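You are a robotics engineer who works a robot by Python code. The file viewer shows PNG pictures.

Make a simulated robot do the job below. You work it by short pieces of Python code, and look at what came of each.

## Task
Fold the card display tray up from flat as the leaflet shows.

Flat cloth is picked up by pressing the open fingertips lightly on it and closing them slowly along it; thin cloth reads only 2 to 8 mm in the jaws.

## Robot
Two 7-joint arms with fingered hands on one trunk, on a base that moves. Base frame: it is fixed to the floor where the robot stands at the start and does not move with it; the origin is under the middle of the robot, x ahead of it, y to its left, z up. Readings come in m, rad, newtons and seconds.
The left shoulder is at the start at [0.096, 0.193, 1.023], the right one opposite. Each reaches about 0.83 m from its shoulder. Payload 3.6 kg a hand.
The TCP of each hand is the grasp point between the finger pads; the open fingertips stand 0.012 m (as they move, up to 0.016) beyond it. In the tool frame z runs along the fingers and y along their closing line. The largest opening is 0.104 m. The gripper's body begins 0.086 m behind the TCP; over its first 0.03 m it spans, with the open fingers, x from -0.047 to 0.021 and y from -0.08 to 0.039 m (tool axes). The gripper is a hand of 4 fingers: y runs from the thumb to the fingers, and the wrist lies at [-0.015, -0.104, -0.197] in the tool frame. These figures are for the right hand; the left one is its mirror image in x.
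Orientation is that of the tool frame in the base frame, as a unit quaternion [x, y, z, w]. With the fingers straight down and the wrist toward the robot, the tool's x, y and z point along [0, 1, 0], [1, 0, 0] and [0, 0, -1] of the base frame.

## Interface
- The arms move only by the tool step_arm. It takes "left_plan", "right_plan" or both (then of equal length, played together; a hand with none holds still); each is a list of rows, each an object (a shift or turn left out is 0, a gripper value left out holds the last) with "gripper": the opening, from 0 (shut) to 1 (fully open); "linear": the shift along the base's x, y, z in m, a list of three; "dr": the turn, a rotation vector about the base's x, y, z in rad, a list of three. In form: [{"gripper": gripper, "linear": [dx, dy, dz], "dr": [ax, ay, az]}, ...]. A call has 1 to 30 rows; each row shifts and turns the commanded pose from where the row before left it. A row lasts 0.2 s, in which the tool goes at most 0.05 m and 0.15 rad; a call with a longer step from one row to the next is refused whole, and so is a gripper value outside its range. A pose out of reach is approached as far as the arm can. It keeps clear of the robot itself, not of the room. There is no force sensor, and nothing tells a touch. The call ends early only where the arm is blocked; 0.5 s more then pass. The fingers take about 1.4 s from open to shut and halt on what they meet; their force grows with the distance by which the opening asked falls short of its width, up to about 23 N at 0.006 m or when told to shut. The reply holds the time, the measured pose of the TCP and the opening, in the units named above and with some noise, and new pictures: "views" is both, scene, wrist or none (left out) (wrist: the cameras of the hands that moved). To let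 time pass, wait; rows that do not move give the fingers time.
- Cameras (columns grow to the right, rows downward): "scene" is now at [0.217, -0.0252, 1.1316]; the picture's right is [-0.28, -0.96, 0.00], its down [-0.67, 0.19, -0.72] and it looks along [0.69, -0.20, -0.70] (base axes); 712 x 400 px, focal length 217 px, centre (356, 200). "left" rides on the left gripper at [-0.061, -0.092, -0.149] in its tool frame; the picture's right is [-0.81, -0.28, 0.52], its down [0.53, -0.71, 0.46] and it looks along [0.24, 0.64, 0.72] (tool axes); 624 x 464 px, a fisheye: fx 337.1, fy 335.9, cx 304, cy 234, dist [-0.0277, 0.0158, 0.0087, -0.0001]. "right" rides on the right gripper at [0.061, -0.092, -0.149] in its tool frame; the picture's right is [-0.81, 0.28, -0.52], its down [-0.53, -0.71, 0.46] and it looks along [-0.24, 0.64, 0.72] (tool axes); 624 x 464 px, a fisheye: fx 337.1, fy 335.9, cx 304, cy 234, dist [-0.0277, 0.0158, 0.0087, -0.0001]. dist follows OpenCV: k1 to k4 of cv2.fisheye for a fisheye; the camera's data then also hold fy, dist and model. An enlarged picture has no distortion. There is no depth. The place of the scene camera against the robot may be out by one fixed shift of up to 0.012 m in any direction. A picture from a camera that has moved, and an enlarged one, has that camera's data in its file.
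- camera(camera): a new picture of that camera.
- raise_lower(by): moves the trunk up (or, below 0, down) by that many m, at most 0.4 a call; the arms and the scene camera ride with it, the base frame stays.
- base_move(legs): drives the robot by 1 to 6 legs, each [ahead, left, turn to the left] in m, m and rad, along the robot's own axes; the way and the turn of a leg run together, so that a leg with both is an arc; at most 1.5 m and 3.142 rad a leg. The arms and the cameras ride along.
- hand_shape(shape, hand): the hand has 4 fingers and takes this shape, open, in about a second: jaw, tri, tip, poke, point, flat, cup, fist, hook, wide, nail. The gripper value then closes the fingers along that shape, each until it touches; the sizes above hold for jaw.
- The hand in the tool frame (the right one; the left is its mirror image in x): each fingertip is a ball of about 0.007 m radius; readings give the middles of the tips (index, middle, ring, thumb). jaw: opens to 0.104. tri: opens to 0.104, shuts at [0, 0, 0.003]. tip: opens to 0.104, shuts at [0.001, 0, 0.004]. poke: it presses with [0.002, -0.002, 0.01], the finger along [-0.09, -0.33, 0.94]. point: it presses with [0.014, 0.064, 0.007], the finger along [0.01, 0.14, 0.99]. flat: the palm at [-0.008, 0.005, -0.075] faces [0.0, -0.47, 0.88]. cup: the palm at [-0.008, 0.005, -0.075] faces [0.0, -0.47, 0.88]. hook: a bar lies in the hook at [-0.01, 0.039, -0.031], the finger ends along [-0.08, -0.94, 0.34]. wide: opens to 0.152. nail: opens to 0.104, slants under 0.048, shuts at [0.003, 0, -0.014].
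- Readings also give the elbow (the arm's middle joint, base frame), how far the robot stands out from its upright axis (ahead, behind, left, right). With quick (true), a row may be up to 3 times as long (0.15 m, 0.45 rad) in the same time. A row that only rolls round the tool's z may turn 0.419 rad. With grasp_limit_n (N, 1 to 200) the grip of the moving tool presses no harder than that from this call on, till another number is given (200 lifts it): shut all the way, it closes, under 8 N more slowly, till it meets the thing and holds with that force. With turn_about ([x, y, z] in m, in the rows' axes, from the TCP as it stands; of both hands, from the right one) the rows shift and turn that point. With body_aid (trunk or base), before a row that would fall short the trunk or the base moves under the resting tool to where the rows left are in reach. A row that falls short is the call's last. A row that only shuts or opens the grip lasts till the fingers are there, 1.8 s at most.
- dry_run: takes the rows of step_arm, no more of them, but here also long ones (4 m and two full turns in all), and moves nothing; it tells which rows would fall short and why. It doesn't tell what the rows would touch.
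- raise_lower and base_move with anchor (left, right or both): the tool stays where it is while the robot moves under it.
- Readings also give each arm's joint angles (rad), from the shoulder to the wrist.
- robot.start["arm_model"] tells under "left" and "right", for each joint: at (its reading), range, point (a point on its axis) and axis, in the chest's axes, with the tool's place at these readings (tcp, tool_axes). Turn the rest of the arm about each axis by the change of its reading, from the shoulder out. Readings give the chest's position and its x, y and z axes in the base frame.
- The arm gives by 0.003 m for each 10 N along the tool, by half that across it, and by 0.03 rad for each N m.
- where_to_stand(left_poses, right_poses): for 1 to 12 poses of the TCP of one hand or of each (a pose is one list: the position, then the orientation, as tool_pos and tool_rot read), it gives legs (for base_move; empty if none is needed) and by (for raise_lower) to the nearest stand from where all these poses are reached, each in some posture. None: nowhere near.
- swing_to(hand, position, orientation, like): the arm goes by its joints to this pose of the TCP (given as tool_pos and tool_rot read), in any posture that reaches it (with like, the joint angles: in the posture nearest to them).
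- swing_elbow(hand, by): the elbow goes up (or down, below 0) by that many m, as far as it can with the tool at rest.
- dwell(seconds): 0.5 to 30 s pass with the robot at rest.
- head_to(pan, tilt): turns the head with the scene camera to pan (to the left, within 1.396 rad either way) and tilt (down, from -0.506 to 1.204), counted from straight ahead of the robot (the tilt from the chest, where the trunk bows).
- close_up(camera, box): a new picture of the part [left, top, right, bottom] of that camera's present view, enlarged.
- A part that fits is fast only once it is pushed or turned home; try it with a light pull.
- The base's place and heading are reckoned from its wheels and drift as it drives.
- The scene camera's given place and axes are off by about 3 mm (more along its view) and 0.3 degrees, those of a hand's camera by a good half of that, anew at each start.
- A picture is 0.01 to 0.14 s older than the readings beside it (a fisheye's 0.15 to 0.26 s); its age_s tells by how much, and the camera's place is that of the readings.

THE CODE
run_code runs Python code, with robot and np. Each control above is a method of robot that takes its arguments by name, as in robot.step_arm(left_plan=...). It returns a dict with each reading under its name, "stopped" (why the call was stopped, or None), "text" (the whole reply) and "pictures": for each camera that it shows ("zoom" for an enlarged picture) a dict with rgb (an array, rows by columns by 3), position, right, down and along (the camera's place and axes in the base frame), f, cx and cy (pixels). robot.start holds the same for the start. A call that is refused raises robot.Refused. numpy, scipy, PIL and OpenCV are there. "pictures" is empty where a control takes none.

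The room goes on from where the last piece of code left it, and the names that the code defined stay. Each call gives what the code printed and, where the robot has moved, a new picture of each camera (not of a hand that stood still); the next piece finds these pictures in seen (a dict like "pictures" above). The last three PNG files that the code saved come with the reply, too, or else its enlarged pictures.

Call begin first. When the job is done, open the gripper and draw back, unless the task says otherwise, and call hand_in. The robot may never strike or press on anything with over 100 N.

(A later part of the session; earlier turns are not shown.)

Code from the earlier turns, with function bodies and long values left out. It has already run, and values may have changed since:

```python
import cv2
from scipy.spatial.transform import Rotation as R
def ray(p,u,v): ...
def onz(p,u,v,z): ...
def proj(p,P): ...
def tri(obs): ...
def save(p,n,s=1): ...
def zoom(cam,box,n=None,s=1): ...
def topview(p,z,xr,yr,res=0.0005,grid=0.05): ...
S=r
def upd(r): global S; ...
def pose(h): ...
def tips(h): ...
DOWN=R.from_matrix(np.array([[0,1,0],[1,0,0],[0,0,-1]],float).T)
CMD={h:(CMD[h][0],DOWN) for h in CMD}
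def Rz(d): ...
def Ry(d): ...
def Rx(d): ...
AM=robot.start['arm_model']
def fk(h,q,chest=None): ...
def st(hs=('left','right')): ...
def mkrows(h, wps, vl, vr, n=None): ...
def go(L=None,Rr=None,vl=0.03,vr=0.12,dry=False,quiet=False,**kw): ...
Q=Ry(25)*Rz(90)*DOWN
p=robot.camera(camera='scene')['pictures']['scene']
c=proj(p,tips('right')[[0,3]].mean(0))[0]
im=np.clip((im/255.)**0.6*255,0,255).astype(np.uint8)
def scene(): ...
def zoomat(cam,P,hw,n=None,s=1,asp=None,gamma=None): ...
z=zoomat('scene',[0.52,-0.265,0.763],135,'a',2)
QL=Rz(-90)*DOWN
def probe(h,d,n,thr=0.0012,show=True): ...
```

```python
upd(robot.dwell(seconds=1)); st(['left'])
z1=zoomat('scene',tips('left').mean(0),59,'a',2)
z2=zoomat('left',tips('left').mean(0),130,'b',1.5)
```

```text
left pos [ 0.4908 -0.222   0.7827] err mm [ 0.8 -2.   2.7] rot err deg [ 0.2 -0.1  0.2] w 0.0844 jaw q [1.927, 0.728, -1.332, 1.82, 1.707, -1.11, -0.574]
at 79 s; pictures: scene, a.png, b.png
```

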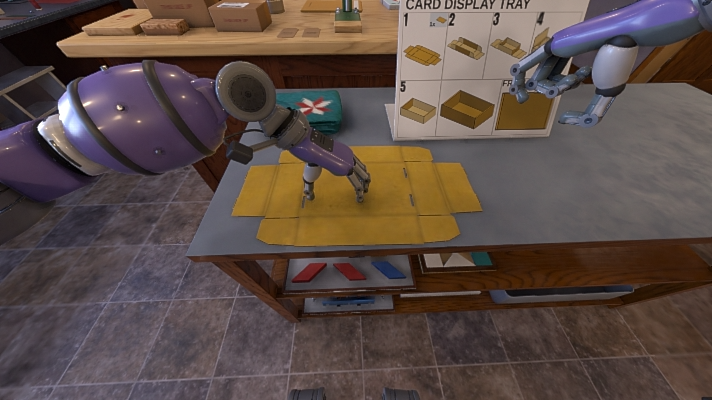

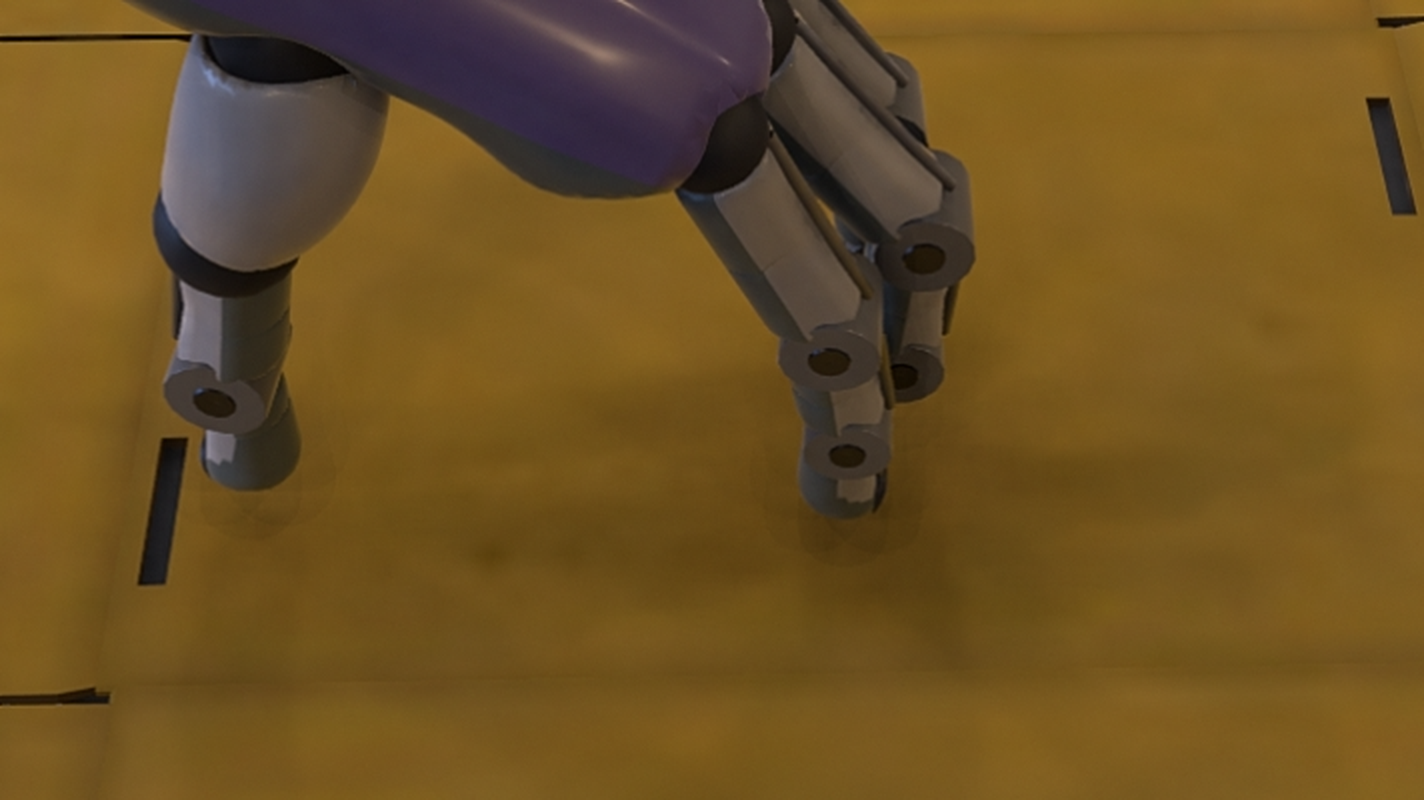

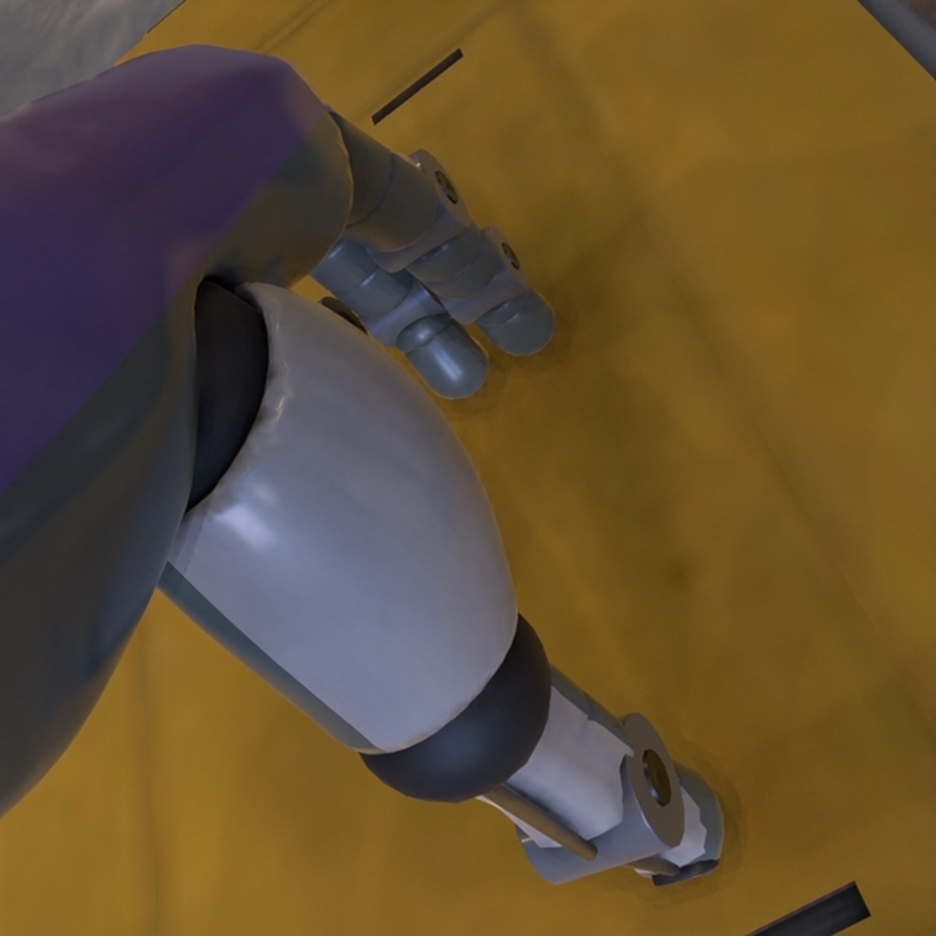

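```python
probe('left',[0,0,-0.002],7,thr=0.0035)
st(['left'])
z1=zoomat('scene',tips('left').mean(0),59,'a',2)
```

```text
cmd [ 0.49  -0.22   0.778] lag mm [ 0.6  0.5 -1.9] tips z [0.7758 0.7753 0.7803 0.7777] idx [ 0.4836 -0.2693  0.7758]
cmd [ 0.49  -0.22   0.776] lag mm [-1.2  2.6 -0.4] tips z [0.7723 0.7718 0.7768 0.7742] idx [ 0.4854 -0.2714  0.7723]
cmd [ 0.49  -0.22   0.774] lag mm [-0.6  0.3 -1.3] tips z [0.7713 0.7708 0.7758 0.773 ] idx [ 0.4848 -0.2691  0.7713]
cmd [ 0.49  -0.22   0.772] lag mm [-1.7  1.3 -3. ] tips z [0.7712 0.7723 0.7757 0.7725] idx [ 0.4858 -0.2701  0.7712]
cmd [ 0.49 -0.22  0.77] lag mm [-0.8  3.3 -3.9] tips z [0.7704 0.7716 0.775  0.7711] idx [ 0.485  -0.2722  0.7704]
cmd [ 0.49  -0.22   0.768] lag mm [-0.6  3.  -5.8] tips z [0.7705 0.7716 0.7751 0.7708] idx [ 0.4848 -0.2719  0.7705]
left pos [ 0.4906 -0.223   0.7738] err mm [ 0.6 -3.   5.8] rot err deg [-0.7 -0.3  0.2] w 0.0827 jaw q [1.904, 0.731, -1.33, 1.819, 1.7, -1.087, -0.592]
at 82 s; pictures: scene, left, a.png
```

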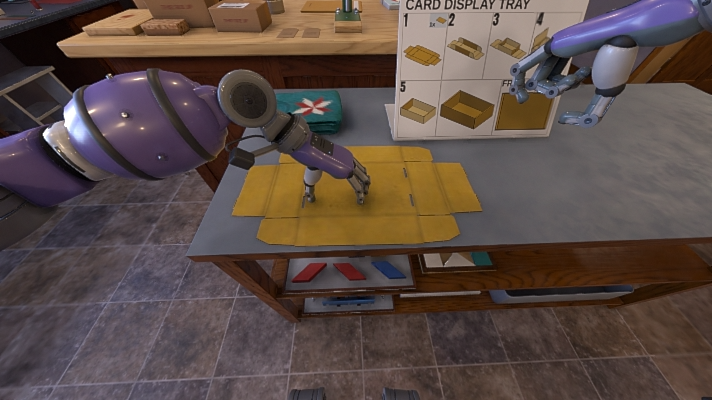

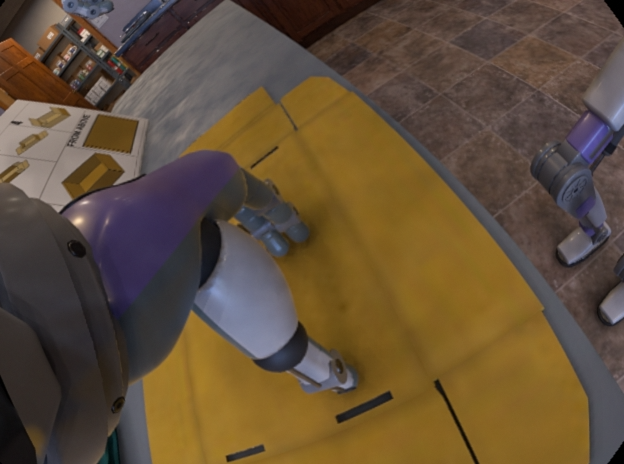

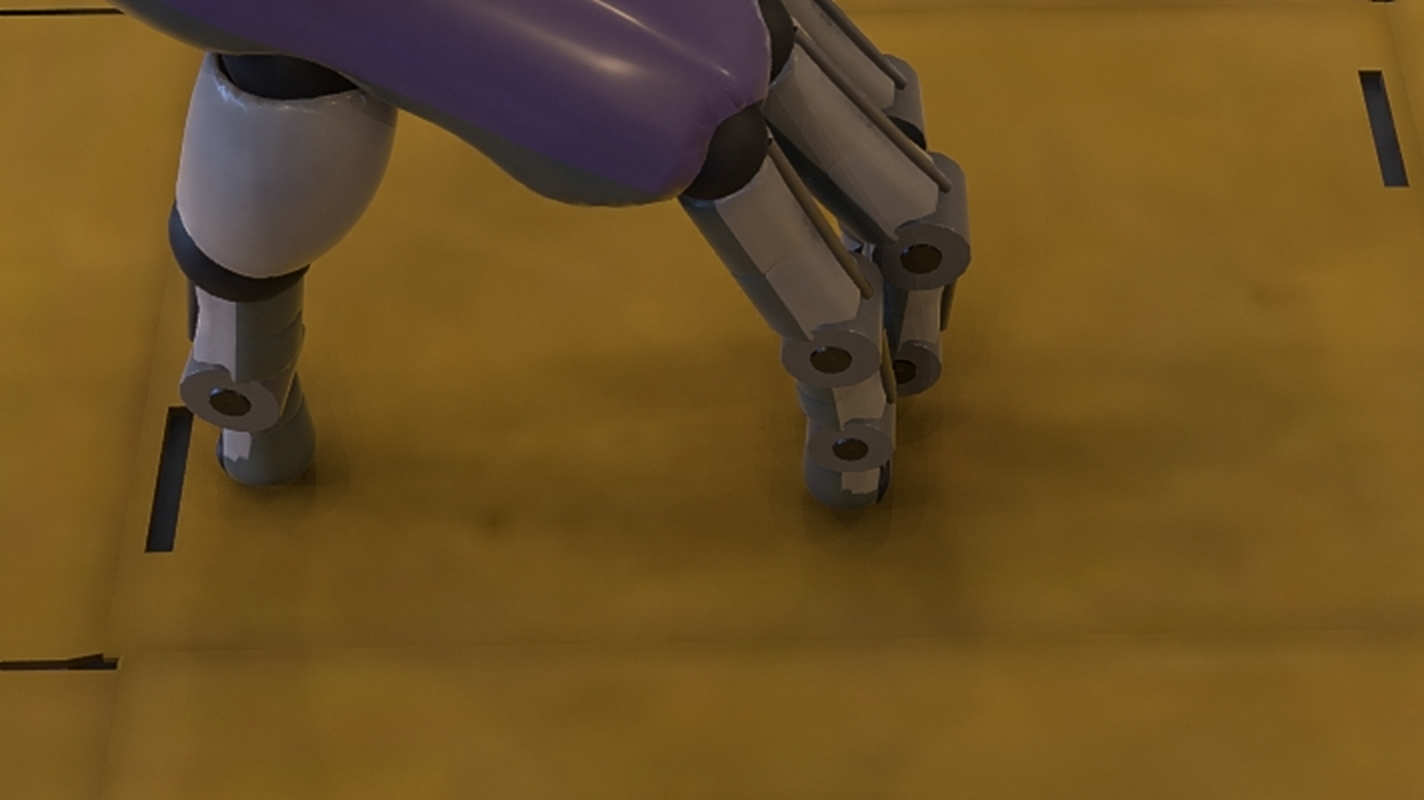

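```python
ZC=0.7635; ZT=0.762
QR=Rz(1.4)*Ry(6)*DOWN
NAILI=np.array([0.001,0.027,-0.006])
def at(P,Q,off): return (np.array(P,float)-Q.apply(off),Q)
w1=at([0.665,-0.325,0.86],QR,NAILI); w2=at([0.684,-0.315,0.785],QR,NAILI)
go(Rr=[w1,w2],dry=True)
```

```text
12 right hand would fall short: row 9, 10, 11, 12 (row 9: joint 2 at its end (1 is at the shoulder); short by 0.025 m and 0.052 rad; another posture of the arm reaches the last pose; with body_aid the robot looks for a place from which the rows are in reach)
right fingertips at the last pose, as now bent (base frame): [[0.69, -0.314, 0.791], [0.659, -0.325, 0.828], [0.657, -0.341, 0.836], [0.628, -0.316, 0.799]]
at 82 s; pictures: scene
```

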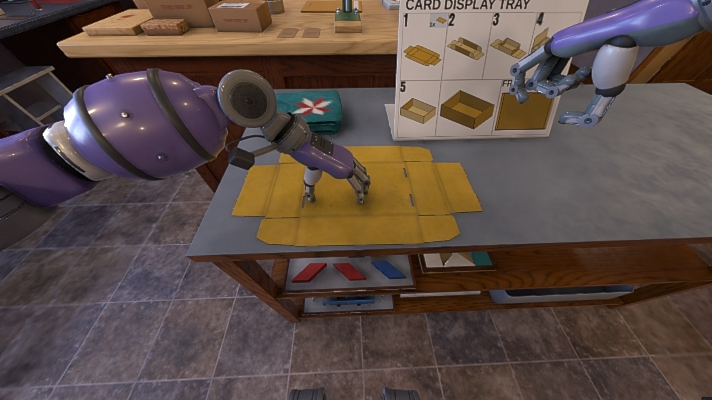

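```python
from scipy.optimize import least_squares
def ik(h,P,Q,q0,w=0.002):
    rg=np.array(AM[h]['range']); Qm=Q.as_matrix(); q0=np.clip(np.array(q0,float),rg[:,0]+1e-3,rg[:,1]-1e-3)
    def f(q):
        p,A,_=fk(h,q); return np.r_[p-P,0.2*R.from_matrix(A@Qm.T).as_rotvec(),w*(q-q0)]
    s=least_squares(f,q0,bounds=(rg[:,0],rg[:,1]),xtol=1e-6,ftol=1e-8)
    e=np.linalg.norm(s.fun[:6]); return s.x,e,np.min(np.minimum(s.x-rg[:,0],rg[:,1]-s.x))
def iks(h,P,Q,n=25,show=True):
    rg=np.array(AM[h]['range']); rng=np.random.default_rng(0); out=[]
    for i in range(n):
        q,e,m=ik(h,np.array(P),Q,rng.uniform(rg[:,0],rg[:,1]),w=0.0005)
        if e<0.002: out.append((q,m,fk(h,q)[2][3]))
    out.sort(key=lambda o:-o[1])
    if show:
        for q,m,el in out[:10]: print(np.round(q,2),'margin %.2f'%m,'elbow',np.round(el,2))
    return out
o=iks('right',*w2)
print(); o=iks('right',*pose('right'))
```

```text
[ 2.04  0.43 -1.41  1.42  0.96 -1.32  0.99] margin 0.68 elbow [ 0.39 -0.56  0.98]
[ 2.3   0.42 -1.81  1.42 -1.96  1.1  -2.02] margin 0.67 elbow [ 0.39 -0.55  1.04]
[ 1.87  0.38 -1.14  1.42 -2.36  1.46 -2.26] margin 0.51 elbow [ 0.38 -0.54  0.93]
[ 1.81  0.35 -1.04  1.42  0.71 -1.5   0.83] margin 0.50 elbow [ 0.38 -0.54  0.92]
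[ 1.8   0.35 -1.02  1.42  0.7  -1.51  0.82] margin 0.49 elbow [ 0.38 -0.53  0.91]
[ 1.75  0.32 -0.94  1.42  0.64 -1.55  0.77] margin 0.46 elbow [ 0.38 -0.53  0.9 ]
[ 1.45 -0.18 -0.16  1.42 -0.12 -1.71  0.17] margin 0.22 elbow [ 0.34 -0.39  0.83]
[ 1.44 -0.27 -0.05  1.42 -0.24 -1.7   0.08] margin 0.13 elbow [ 0.33 -0.37  0.83]
[ 1.6   0.17 -0.65  1.42 -2.75  1.66 -2.56] margin 0.11 elbow [ 0.36 -0.49  0.86]
[ 2.72  0.13 -2.57  1.42  1.74 -0.57  1.2 ] margin 0.00 elbow [ 0.38 -0.48  1.15]

[ 0.06  1.89  0.85  2.02  1.81 -1.03  0.17] margin 0.49 elbow [ 0.18 -0.74  1.11]
[ 0.31  2.    0.51  2.02  1.93 -0.88  0.12] margin 0.49 elbow [ 0.17 -0.73  1.15]
[-0.69  1.82  1.73  2.02  1.66 -1.26  0.21] margin 0.46 elbow [ 0.2  -0.75  1.05]
[ 1.55  0.89 -0.18  2.02  1.32 -1.85  0.17] margin 0.16 elbow [ 0.27 -0.69  0.92]
[ 1.76  1.17 -0.58  2.02 -1.63  1.53 -2.92] margin 0.08 elbow [ 0.23 -0.73  0.98]
[-0.38  1.82  1.37  2.02 -1.43  1.17 -2.94] margin 0.06 elbow [ 0.19 -0.75  1.07]
[ 1.53  0.79 -0.09  2.02  1.25 -1.96  0.14] margin 0.05 elbow [ 0.29 -0.67  0.9 ]
[ 1.54  0.85 -0.14  2.02 -1.85  1.89 -2.98] margin 0.02 elbow [ 0.28 -0.68  0.91]
[ 1.52  0.74 -0.05  2.02  1.21 -2.01  0.12] margin 0.00 elbow [ 0.29 -0.66  0.9 ]
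[ 0.5   2.57 -0.07  2.02 -0.23  0.44  2.49] margin 0.00 elbow [ 0.16 -0.62  1.28]
at 82 s; pictures: none, as the robot has not moved
```

```python
Pq=np.array([0.48,-0.58,0.90]); Qq=Rz(30)*DOWN
go(Rr=(Pq,Qq))
q0=np.array(S['right_joint angles'])
o=iks('right',Pq,Qq,n=12)
q1,e,m=ik('right',Pq,Qq,[1.8,1.1,-0.8,2.0,1.4,-1.4,0.3]); print(q1,e,m)
for t in np.linspace(0,1,9):
    p,A,J=fk('right',q0+(q1-q0)*t); print(np.round(p,3),'elbow',np.round(J[3],2),'wrist',np.round(J[5],2))
```

```text
right pos [ 0.4798 -0.579   0.8993] err mm [-0.2  1.  -0.7] rot err deg [0.  0.  0.3] w 0.0466 nail q [-0.38, 1.623, 1.253, 2.042, 1.698, -1.117, 0.007]
[ 1.15  1.21 -0.02  2.04  1.48 -1.51  0.02] margin 0.48 elbow [ 0.18 -0.74  0.94]
[ 0.5   2.5  -0.29  2.04 -0.    0.39  2.08] margin 0.06 elbow [ 0.16 -0.65  1.26]
[ 2.93 -0.29  2.06  2.04 -1.53 -1.41 -2.15] margin 0.04 elbow [ 0.34 -0.39  1.21]
[ 0.63  1.98 -0.02  2.04 -1.12  0.72  3.  ] margin 0.00 elbow [ 0.13 -0.74  1.15]
[ 0.48  2.57 -0.32  2.04  0.21  0.4   1.9 ] margin 0.00 elbow [ 0.17 -0.63  1.27]
[ 1.7253  1.5007 -0.8069  2.0375  1.6586 -1.1876  0.0157] 2.8578246964322544e-05 0.47575223191458216
[ 0.479 -0.579  0.899] elbow [ 0.14 -0.76  1.04] wrist [ 0.4  -0.64  1.1 ]
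[ 0.477 -0.588  0.9  ] elbow [ 0.13 -0.76  1.04] wrist [ 0.39 -0.65  1.1 ]
[ 0.474 -0.595  0.9  ] elbow [ 0.13 -0.76  1.04] wrist [ 0.39 -0.66  1.1 ]
[ 0.473 -0.598  0.9  ] elbow [ 0.13 -0.76  1.03] wrist [ 0.39 -0.66  1.1 ]
[ 0.472 -0.599  0.899] elbow [ 0.13 -0.76  1.03] wrist [ 0.39 -0.66  1.1 ]
[ 0.473 -0.596  0.898] elbow [ 0.13 -0.76  1.02] wrist [ 0.39 -0.66  1.09]
[ 0.475 -0.592  0.897] elbow [ 0.13 -0.76  1.02] wrist [ 0.39 -0.66  1.09]
[ 0.477 -0.586  0.898] elbow [ 0.14 -0.76  1.02] wrist [ 0.39 -0.65  1.09]
[ 0.48 -0.58  0.9 ] elbow [ 0.14 -0.76  1.02] wrist [ 0.4  -0.65  1.1 ]
at 84 s; pictures: scene, right
```

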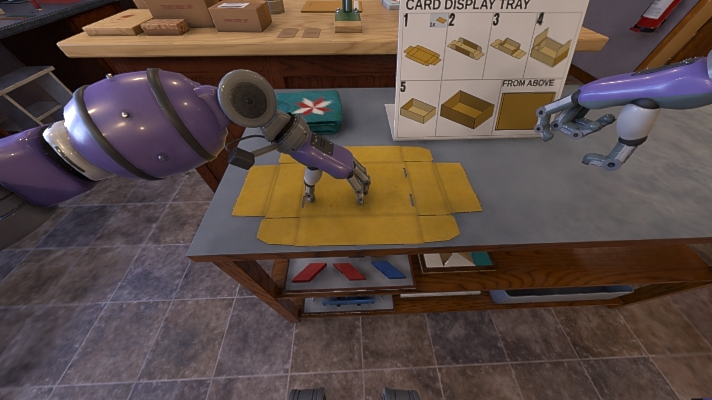

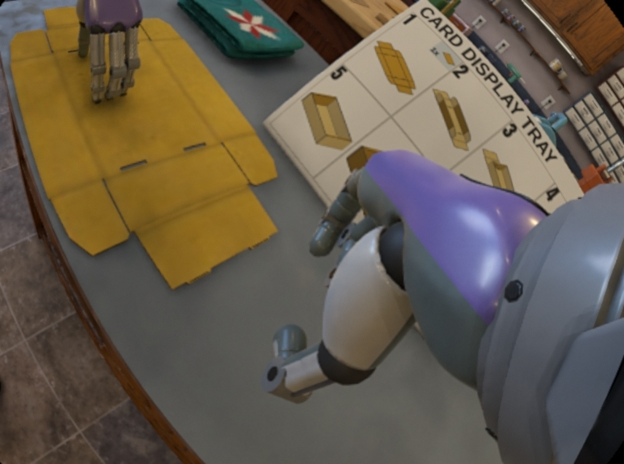

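```python
r=upd(robot.swing_to(hand='right',position=Pq.tolist(),orientation=Qq.as_quat().tolist(),like=q1.tolist())); CMD['right']=(Pq,Qq); st()
w0=at([0.66,-0.40,0.90],Rz(10)*QR,NAILI)
go(Rr=[w0,w1,w2],dry=True)
```

```text
left pos [ 0.4929 -0.2209  0.7737] err mm [ 2.9 -0.9  5.7] rot err deg [-0.7 -0.3  0.5] w 0.0823 jaw q [1.909, 0.733, -1.332, 1.82, 1.7, -1.086, -0.588]
right pos [ 0.4797 -0.5805  0.9012] err mm [-0.3 -0.5  1.2] rot err deg [ 0.   0.  -0.3] w 0.0466 nail q [-1.133, 1.625, 2.044, 2.04, 1.674, -1.169, 0.019]
14 right hand would fall short: row 11, 12, 13, 14 (row 11: joint 2 at its end (1 is at the shoulder); short by 0.031 m and 0.052 rad; another posture of the arm reaches the last pose; with body_aid the robot looks for a place from which the rows are in reach)
right fingertips at the last pose, as now bent (base frame): [[0.689, -0.315, 0.793], [0.658, -0.326, 0.829], [0.656, -0.342, 0.837], [0.627, -0.316, 0.8]]
at 88 s; pictures: scene
```

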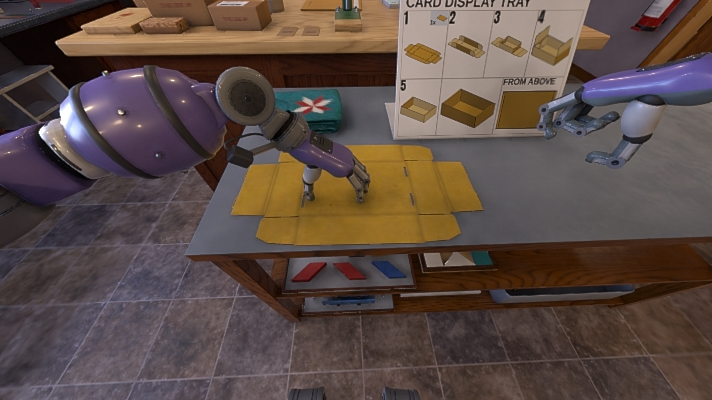

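```python
print(r['text'])
Pq=np.array([0.55,-0.48,0.90]); Qq=Rz(20)*DOWN
go(Rr=(Pq,Qq),dry=True)
q1,e,m=ik('right',Pq,Qq,[2.0,0.8,-1.2,1.8,1.4,-1.4,0.3]); print(q1,e,m)
q0=np.array(S['right_joint angles'])
for t in np.linspace(0,1,9):
    p,A,J=fk('right',q0+(q1-q0)*t); print(np.round(p,3),'elbow',np.round(J[3],2),'wrist',np.round(J[5],2))
```

```text
time_s: 88.0
left_tool_pos: [0.4929, -0.2209, 0.7737]
left_tool_rot: [1.0, 0.004, 0.003, 0.006]
left_grip_width: 0.0823
left_shape: jaw
left_fingertips: [[-0.0062, 0.0482, 0.0043], [0.0109, 0.0482, 0.0028], [0.0276, 0.0493, -0.0005], [-0.0006, -0.0505, 0.0028]]
left_joint angles: [1.909, 0.733, -1.332, 1.82, 1.7, -1.086, -0.588]
left_elbow: [0.3368, 0.1191, 0.9524]
right_tool_pos: [0.4797, -0.5805, 0.9012]
right_tool_rot: [0.502, 0.865, 0.0, 0.0]
right_grip_width: 0.0466
right_shape: nail
right_fingertips: [[0.0012, 0.0307, -0.0142], [-0.0094, -0.0038, -0.047], [-0.0248, -0.0064, -0.055], [0.0006, -0.0308, -0.0146]]
right_joint angles: [-1.133, 1.625, 2.044, 2.04, 1.674, -1.169, 0.019]
right_elbow: [0.1409, -0.7648, 1.0253]
trunk travel left (down, up): [-0.251, 0.285]
robot x, y, heading: [-0.0009, -0.2623, -0.001]
stands out: [0.555, 0.292, 0.45, 0.567]
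chest position: [0.0802, -0.2606, 1.0337]
chest axes: [[0.8008, 0.0014, -0.599], [-0.0018, 1.0, 0.0], [0.599, 0.0011, 0.8008]]
head pan, tilt: [0.0, 0.902]
5 every row is in reach
right fingertips at the last pose, as now bent (base frame): [[0.579, -0.468, 0.914], [0.549, -0.49, 0.947], [0.552, -0.506, 0.955], [0.521, -0.49, 0.915]]
[ 2.026   1.1063 -1.0879  1.99    1.3074 -1.3268  0.5116] 1.522715487591705e-05 0.52328240366406
[ 0.479 -0.581  0.902] elbow [ 0.14 -0.76  1.03] wrist [ 0.4  -0.65  1.1 ]
[ 0.473 -0.616  0.903] elbow [ 0.12 -0.77  1.03] wrist [ 0.38 -0.67  1.1 ]
[ 0.465 -0.641  0.896] elbow [ 0.11 -0.77  1.02] wrist [ 0.37 -0.68  1.09]
[ 0.464 -0.647  0.882] elbow [ 0.1  -0.77  0.99] wrist [ 0.37 -0.7   1.08]
[ 0.474 -0.631  0.867] elbow [ 0.11 -0.76  0.97] wrist [ 0.38 -0.69  1.06]
[ 0.493 -0.596  0.86 ] elbow [ 0.14 -0.75  0.95] wrist [ 0.4  -0.67  1.05]
[ 0.515 -0.551  0.864] elbow [ 0.18 -0.74  0.95] wrist [ 0.42 -0.63  1.05]
[ 0.534 -0.507  0.878] elbow [ 0.23 -0.73  0.96] wrist [ 0.45 -0.58  1.07]
[ 0.55 -0.48  0.9 ] elbow [ 0.26 -0.72  1.  ] wrist [ 0.46 -0.53  1.1 ]
at 88 s; pictures: scene
```

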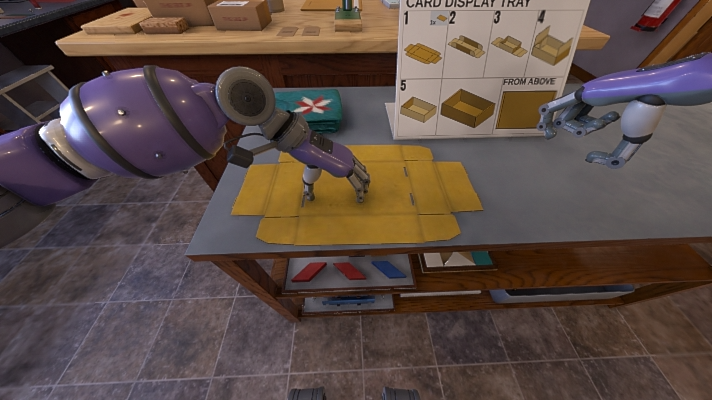

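```python
r=upd(robot.swing_to(hand='right',position=Pq.tolist(),orientation=Qq.as_quat().tolist(),like=q1.tolist())); CMD['right']=(Pq,Qq); st()
go(Rr=[w0,w1,w2],dry=True)
```

```text
left pos [ 0.4925 -0.2231  0.775 ] err mm [ 2.5 -3.1  7. ] rot err deg [-0.9 -0.6  0.5] w 0.082 jaw q [1.902, 0.728, -1.337, 1.815, 1.696, -1.079, -0.592]
right pos [ 0.5497 -0.4799  0.9002] err mm [-0.3  0.1  0.2] rot err deg [-0.1  0.1 -0.2] w 0.0466 nail q [1.972, 1.094, -1.026, 1.993, 1.288, -1.354, 0.508]
10 every row is in reach
right fingertips at the last pose, as now bent (base frame): [[0.689, -0.315, 0.793], [0.657, -0.326, 0.829], [0.656, -0.342, 0.837], [0.627, -0.316, 0.8]]
at 94 s; pictures: scene, right
```

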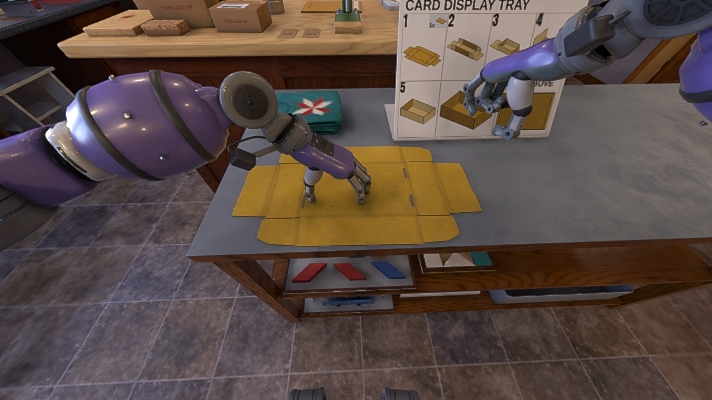

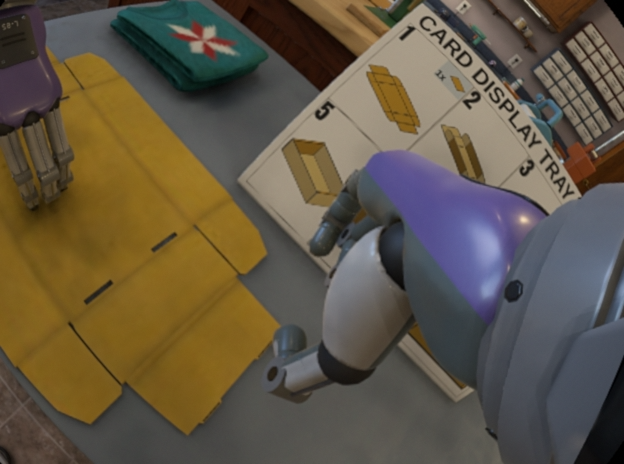

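```python
w0=at([0.63,-0.38,0.90],Rz(10)*QR,NAILI)
go(Rr=[w0,w1,w2])
def nail(h='right',off=NAILI):
    p,q=pose(h); return p+q.apply(off)
print(nail())
z2=zoomat('right',nail()-[0,0,0.012],90,'a',1.5,gamma=0.7)
```

```text
right pos [ 0.6574 -0.3161  0.7812] err mm [ 0.8  0.6 -0.7] rot err deg [ 0.  -0.1  0.1] w 0.0466 nail q [1.95, 0.408, -1.281, 1.417, 0.871, -1.386, 0.937]
[ 0.6848 -0.3144  0.7844]
at 96 s; pictures: scene, right, a.png
```

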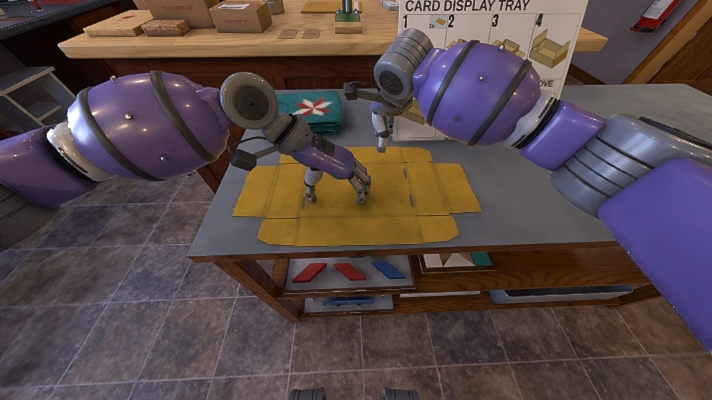

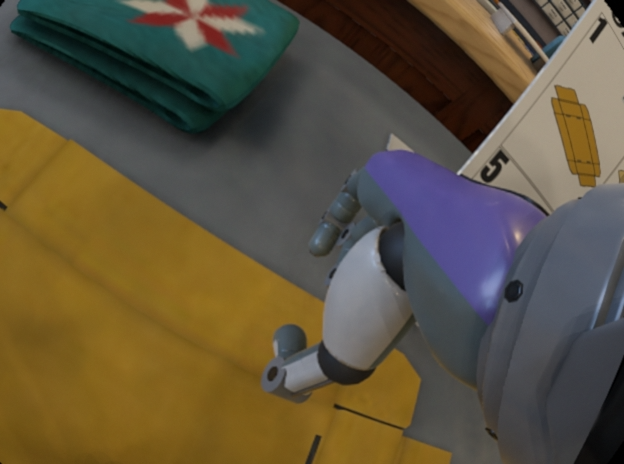

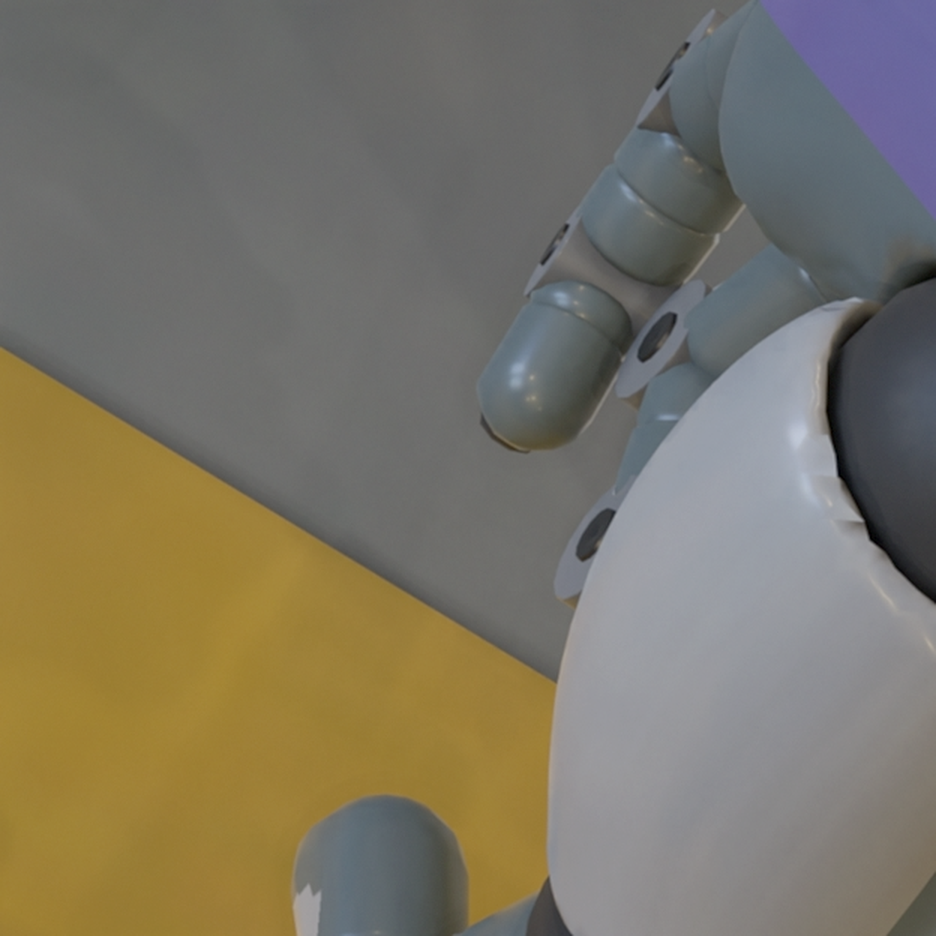

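```python
print(onz(z2,100/1.5,406/1.5,ZC),onz(z2,550/1.5,680/1.5,ZC), proj(z2,nail())*1.5)
go(Rr=at([0.684,-0.315,0.768],QR,NAILI))
probe('right',[0,0,-0.002],6,thr=0.003)
print(nail(),S['right_fingertips'])
z2=zoomat('right',nail(),70,'a',1.5,gamma=0.7)
```

```text
[ 0.6685 -0.2729  0.7635] [ 0.6702 -0.3387  0.7635] [[521.2813 430.3673]]
right pos [ 0.6553 -0.3159  0.7654] err mm [-1.3  0.8  0.5] rot err deg [-0.1 -0.2  0.3] w 0.0466 nail q [1.92, 0.408, -1.288, 1.415, 0.845, -1.36, 0.948]
cmd [ 0.6566 -0.3167  0.7629] lag mm [ 1.9  0.9 -0.8] tips z [0.7747 0.8109 0.8191 0.7814] idx [ 0.6866 -0.3154  0.7747]
cmd [ 0.6566 -0.3167  0.7609] lag mm [ 1.4 -0.3  0.3] tips z [0.7716 0.8078 0.816  0.7783] idx [ 0.6871 -0.3142  0.7716]
cmd [ 0.6566 -0.3167  0.7589] lag mm [ 2.4  0.  -0.7] tips z [0.7706 0.8068 0.815  0.7773] idx [ 0.6861 -0.3145  0.7706]
cmd [ 0.6566 -0.3167  0.7569] lag mm [ 1.1  0.7 -0. ] tips z [0.7679 0.804  0.8123 0.7746] idx [ 0.6875 -0.3153  0.7679]
cmd [ 0.6566 -0.3167  0.7549] lag mm [ 0.8  1.6 -1.2] tips z [0.7671 0.8032 0.8115 0.7738] idx [ 0.6865 -0.3164  0.7671]
cmd [ 0.6566 -0.3167  0.7529] lag mm [ 0.1  0.4 -2.3] tips z [0.768  0.8024 0.8106 0.7727] idx [ 0.6877 -0.3151  0.768 ]
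[ 0.6839 -0.3153  0.7586] [[0.0011, 0.0299, -0.0157], [-0.0094, -0.0038, -0.047], [-0.0248, -0.0064, -0.055], [0.0006, -0.0308, -0.0146]]
at 101 s; pictures: scene, right, a.png
```

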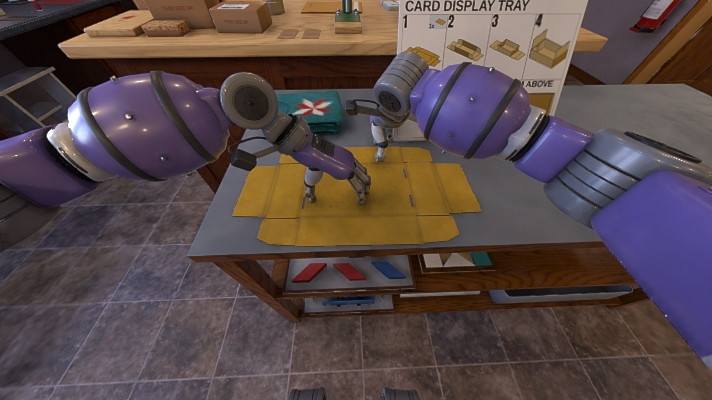

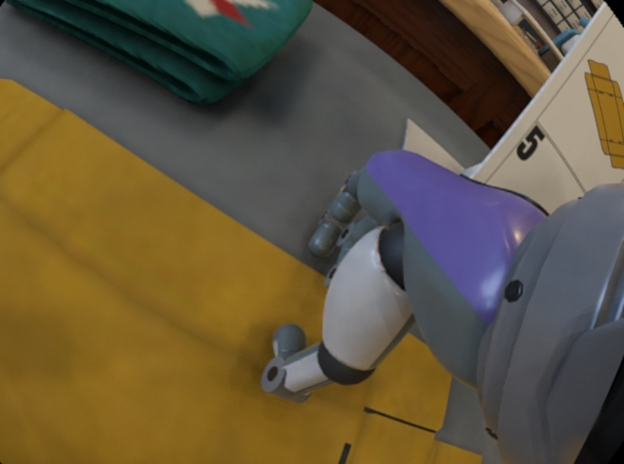

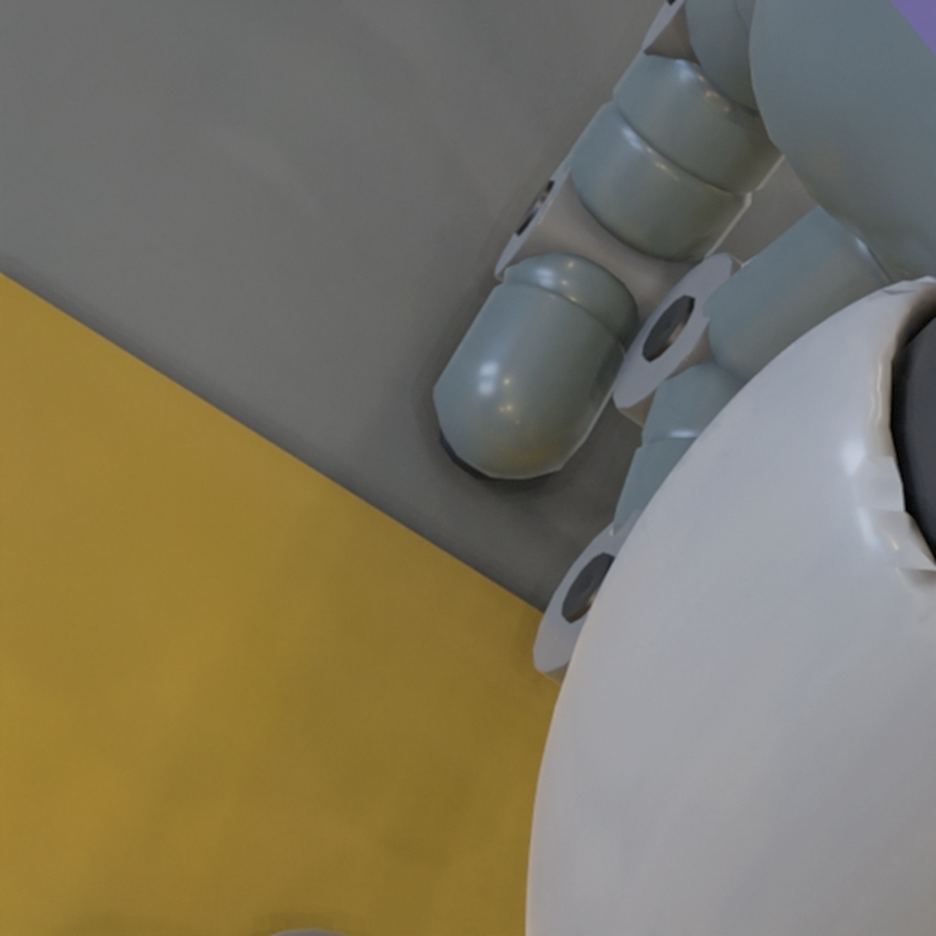

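```python
ims=[]
def snap(cam,P,hw,label='',size=420,gamma=0.75):
    z=zoomat(cam,P,hw,asp=1.0 if cam!='scene' else None); im=z['rgb']
    im=np.clip((im/255.)**gamma*255,0,255).astype(np.uint8)
    im=cv2.resize(im,(int(size*im.shape[1]/im.shape[0]),size),interpolation=cv2.INTER_AREA)
    cv2.putText(im,label,(6,20),0,0.6,(255,255,255),2); return im
def sheet(ims,n,cols=3):
    ims=list(ims)
    while len(ims)%cols: ims.append(np.zeros_like(ims[0]))
    save(np.vstack([np.hstack(ims[i:i+cols]) for i in range(0,len(ims),cols)]),n)
go(Rr=(CMD['right'][0]+[-0.006,0,0.001],None),vl=0.003)
for i in range(6):
    go(Rr=(CMD['right'][0]+[-0.0025,0,0],None),quiet=True); upd(robot.dwell(seconds=0.5))
    print(CMD['right'][0],np.round((pose('right')[0]-CMD['right'][0])*1000,1),tips('right')[0],S['right_fingertips'][0],tips('left')[0])
    ims.append(snap('right',nail(),55,str(i)))
sheet(ims,'a')
```

```text
right pos [ 0.6509 -0.3166  0.7578] err mm [0.3 0.1 3.9] rot err deg [ 0.  -0.7  0.1] w 0.0479 nail q [1.922, 0.424, -1.316, 1.442, 0.84, -1.34, 0.976]
[ 0.6481 -0.3167  0.7539] [-0.2  0.3  1.9] [ 0.6793 -0.3147  0.7666] [0.0008, 0.0303, -0.0137] [ 0.4855 -0.2716  0.7704]
[ 0.6456 -0.3167  0.7539] [1.  1.2 4.2] [ 0.6789 -0.3132  0.7683] [0.0014, 0.0313, -0.0132] [ 0.4864 -0.2717  0.7696]
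[ 0.6431 -0.3167  0.7539] [ 1.8 -0.7  3.2] [ 0.6777 -0.3158  0.7676] [0.0006, 0.0317, -0.0135] [ 0.4868 -0.2716  0.7696]
[ 0.6406 -0.3167  0.7539] [ 2.1 -0.6  2.8] [ 0.6755 -0.3159  0.7671] [0.0006, 0.0317, -0.0135] [ 0.4857 -0.2714  0.7695]
[ 0.6381 -0.3167  0.7539] [ 1.4 -0.5  3.7] [ 0.6723 -0.316   0.768 ] [0.0006, 0.0317, -0.0135] [ 0.4845 -0.2721  0.7697]
[ 0.6356 -0.3167  0.7539] [ 2.  -0.   3.6] [ 0.668  -0.3147  0.7682] [0.0014, 0.0292, -0.0136] [ 0.4845 -0.272   0.7697]
at 109 s; pictures: scene, right, a.png
```

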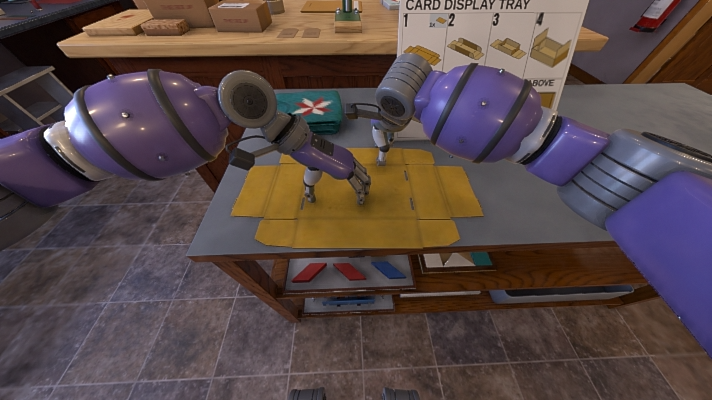

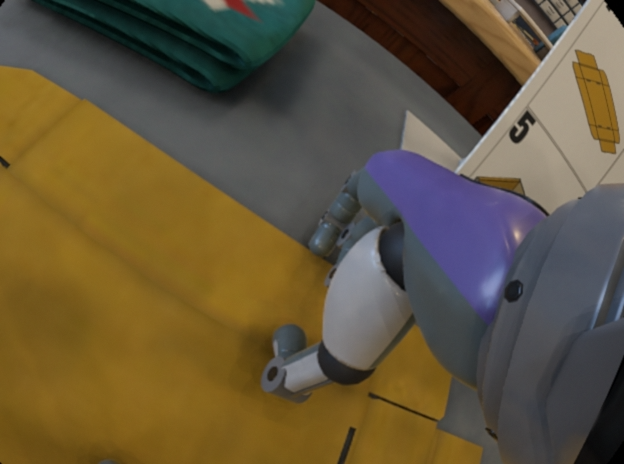

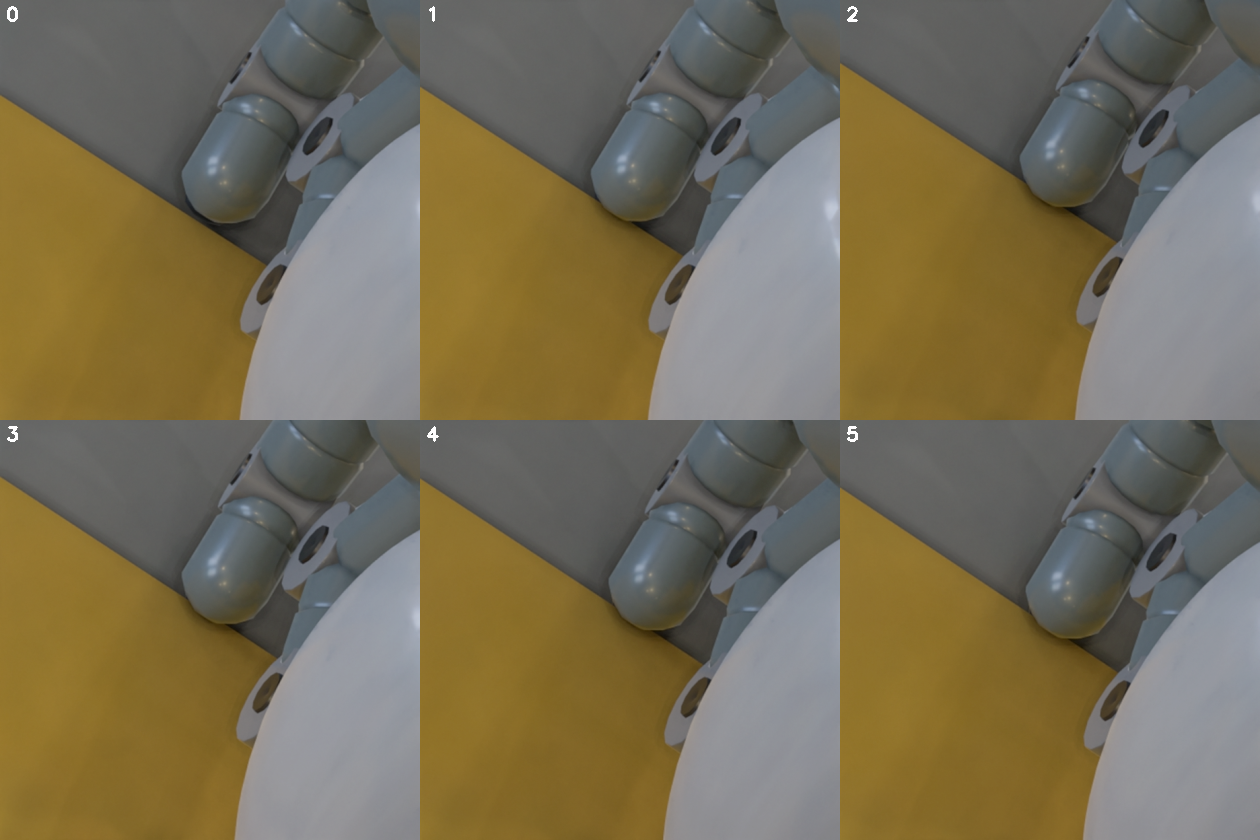

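```python
ims=[]
for i,d in enumerate([[-0.001,0,0.004],[-0.001,0,0.003],[-0.001,0,0.003]]):
    go(Rr=(CMD['right'][0]+d,None),quiet=True,vl=0.0015); upd(robot.dwell(seconds=0.5))
    print(CMD['right'][0],np.round((pose('right')[0]-CMD['right'][0])*1000,1),tips('right')[0],S['right_fingertips'][0],tips('left')[0])
    ims.append(snap('right',nail(),55,str(i)))
sheet(ims,'a')
z=zoomat('scene',[0.55,-0.265,0.763],135,'b',2)
```

```text
[ 0.6346 -0.3167  0.7579] [ 2.5 -2.1  0.3] [ 0.6686 -0.3175  0.7688] [0.0006, 0.0303, -0.0137] [ 0.4844 -0.2723  0.7696]
[ 0.6336 -0.3167  0.7609] [-0.2 -1.9 -0.8] [ 0.6649 -0.3173  0.7706] [0.0006, 0.0303, -0.0137] [ 0.4843 -0.2723  0.7696]
[ 0.6326 -0.3167  0.7639] [ 1.7 -1.7  0. ] [ 0.6668 -0.3169  0.7741] [0.0008, 0.0313, -0.0134] [ 0.4839 -0.2723  0.7686]
at 113 s; pictures: scene, right, a.png, b.png
```

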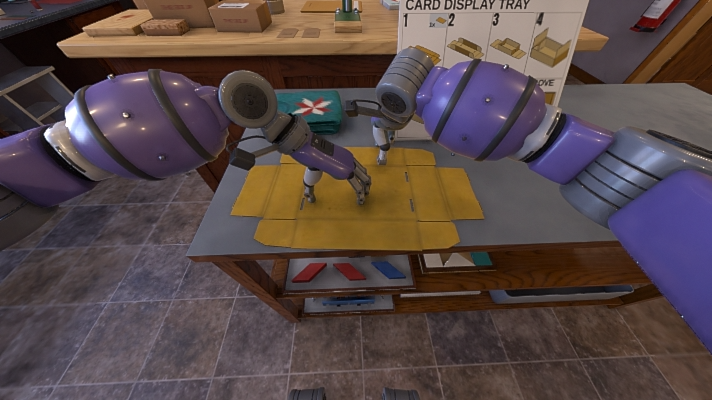

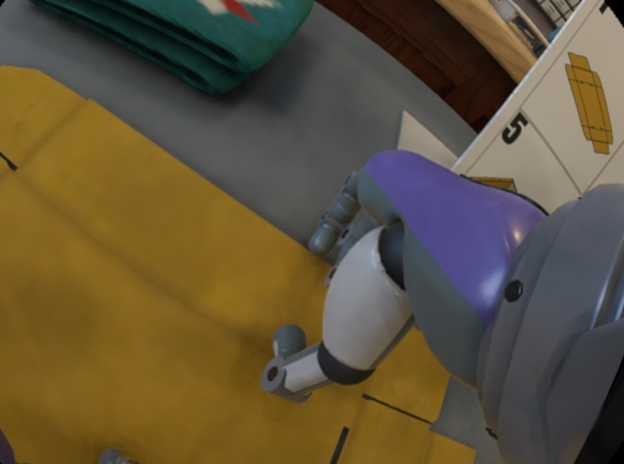

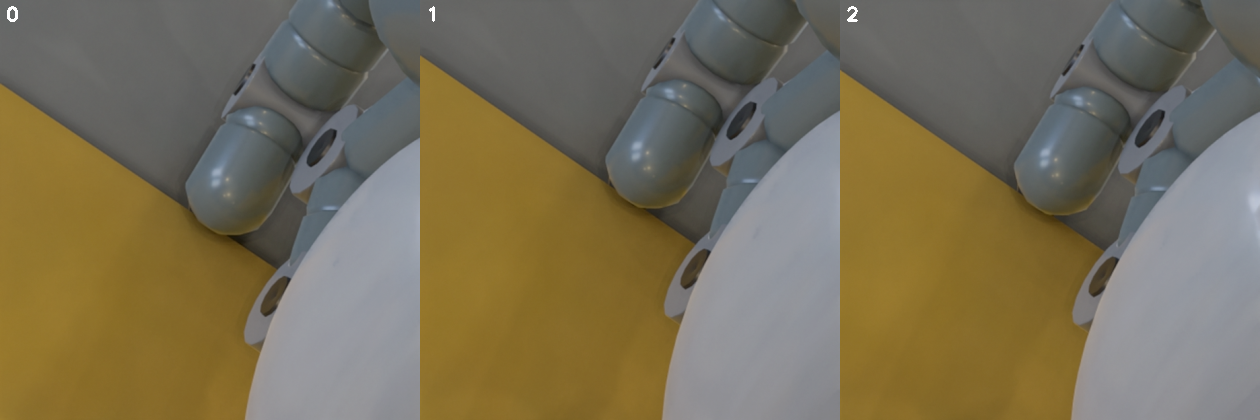

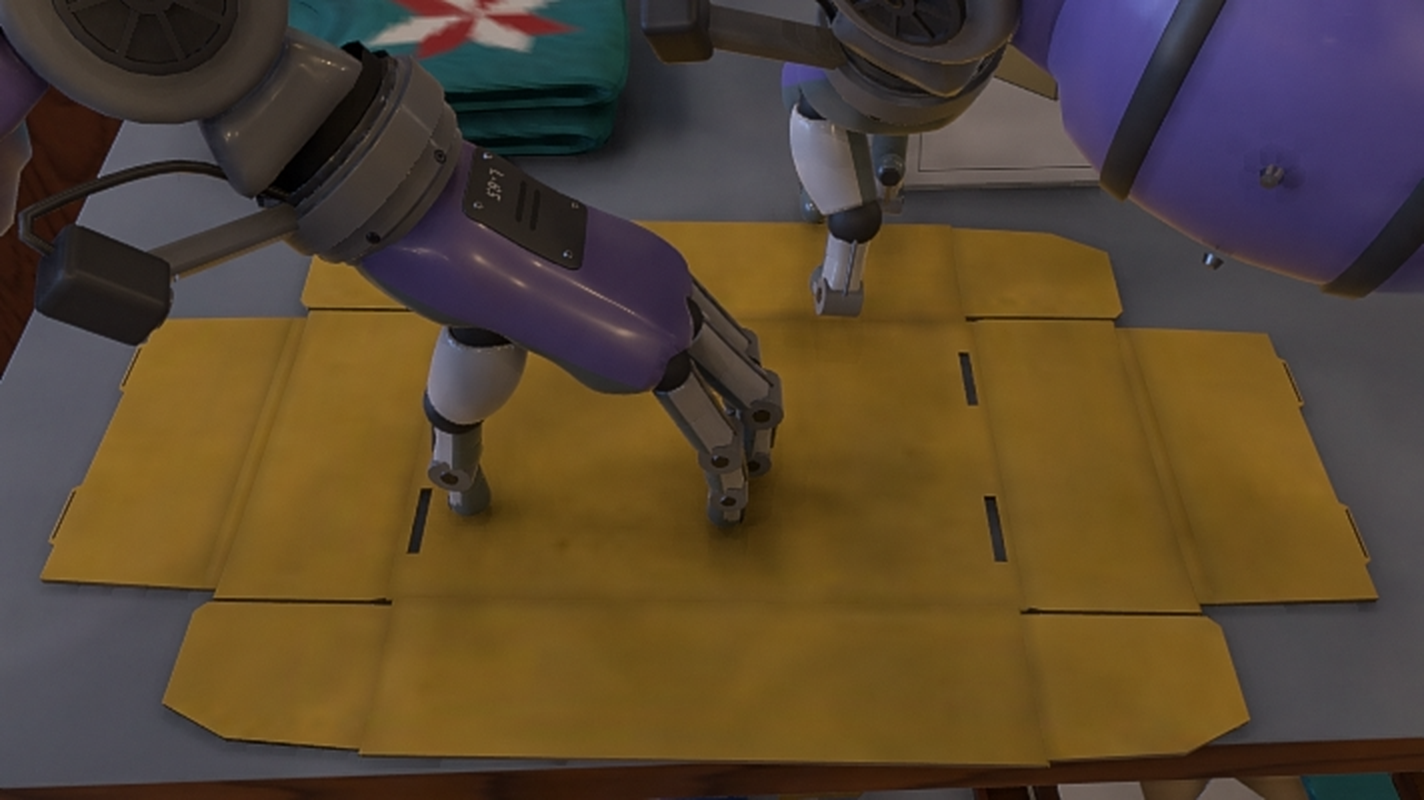

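```python
go(L=(CMD['left'][0]+[0,0,-0.0015],Rx(2)*QL),vl=0.002,vr=0.02)
ims=[]
for i,d in enumerate([[-0.0015,0,0.004],[-0.0015,0,0.004],[-0.002,0,0.004]]):
    go(Rr=(CMD['right'][0]+d,None),quiet=True,vl=0.0015); upd(robot.dwell(seconds=0.5))
    print(CMD['right'][0],np.round((pose('right')[0]-CMD['right'][0])*1000,1),tips('right')[0],S['right_fingertips'][0],tips('left')[0])
    ims.append(snap('right',nail(),55,str(i)))
sheet(ims,'a')
z=zoomat('scene',[0.55,-0.265,0.763],135,'b',2)
```

```text
left pos [ 0.4905 -0.2238  0.7745] err mm [ 0.5 -3.8  8. ] rot err deg [-1.7 -0.3 -0.2] w 0.0832 jaw q [1.915, 0.717, -1.34, 1.815, 1.693, -1.1, -0.581]
[ 0.6311 -0.3167  0.7679] [ 1.8 -1.8  0.7] [ 0.6654 -0.3169  0.7788] [0.0008, 0.0313, -0.0134] [ 0.4849 -0.2735  0.7709]
[ 0.6296 -0.3167  0.7719] [ 1.8 -3.   0.3] [ 0.6639 -0.3181  0.7824] [0.0008, 0.0313, -0.0134] [ 0.4844 -0.2728  0.7685]
[ 0.6276 -0.3167  0.7759] [ 2.8 -0.9  0.5] [ 0.6625 -0.316   0.7875] [0.0009, 0.0309, -0.0142] [ 0.4839 -0.2731  0.7687]
at 118 s; pictures: scene, right, a.png, b.png
```

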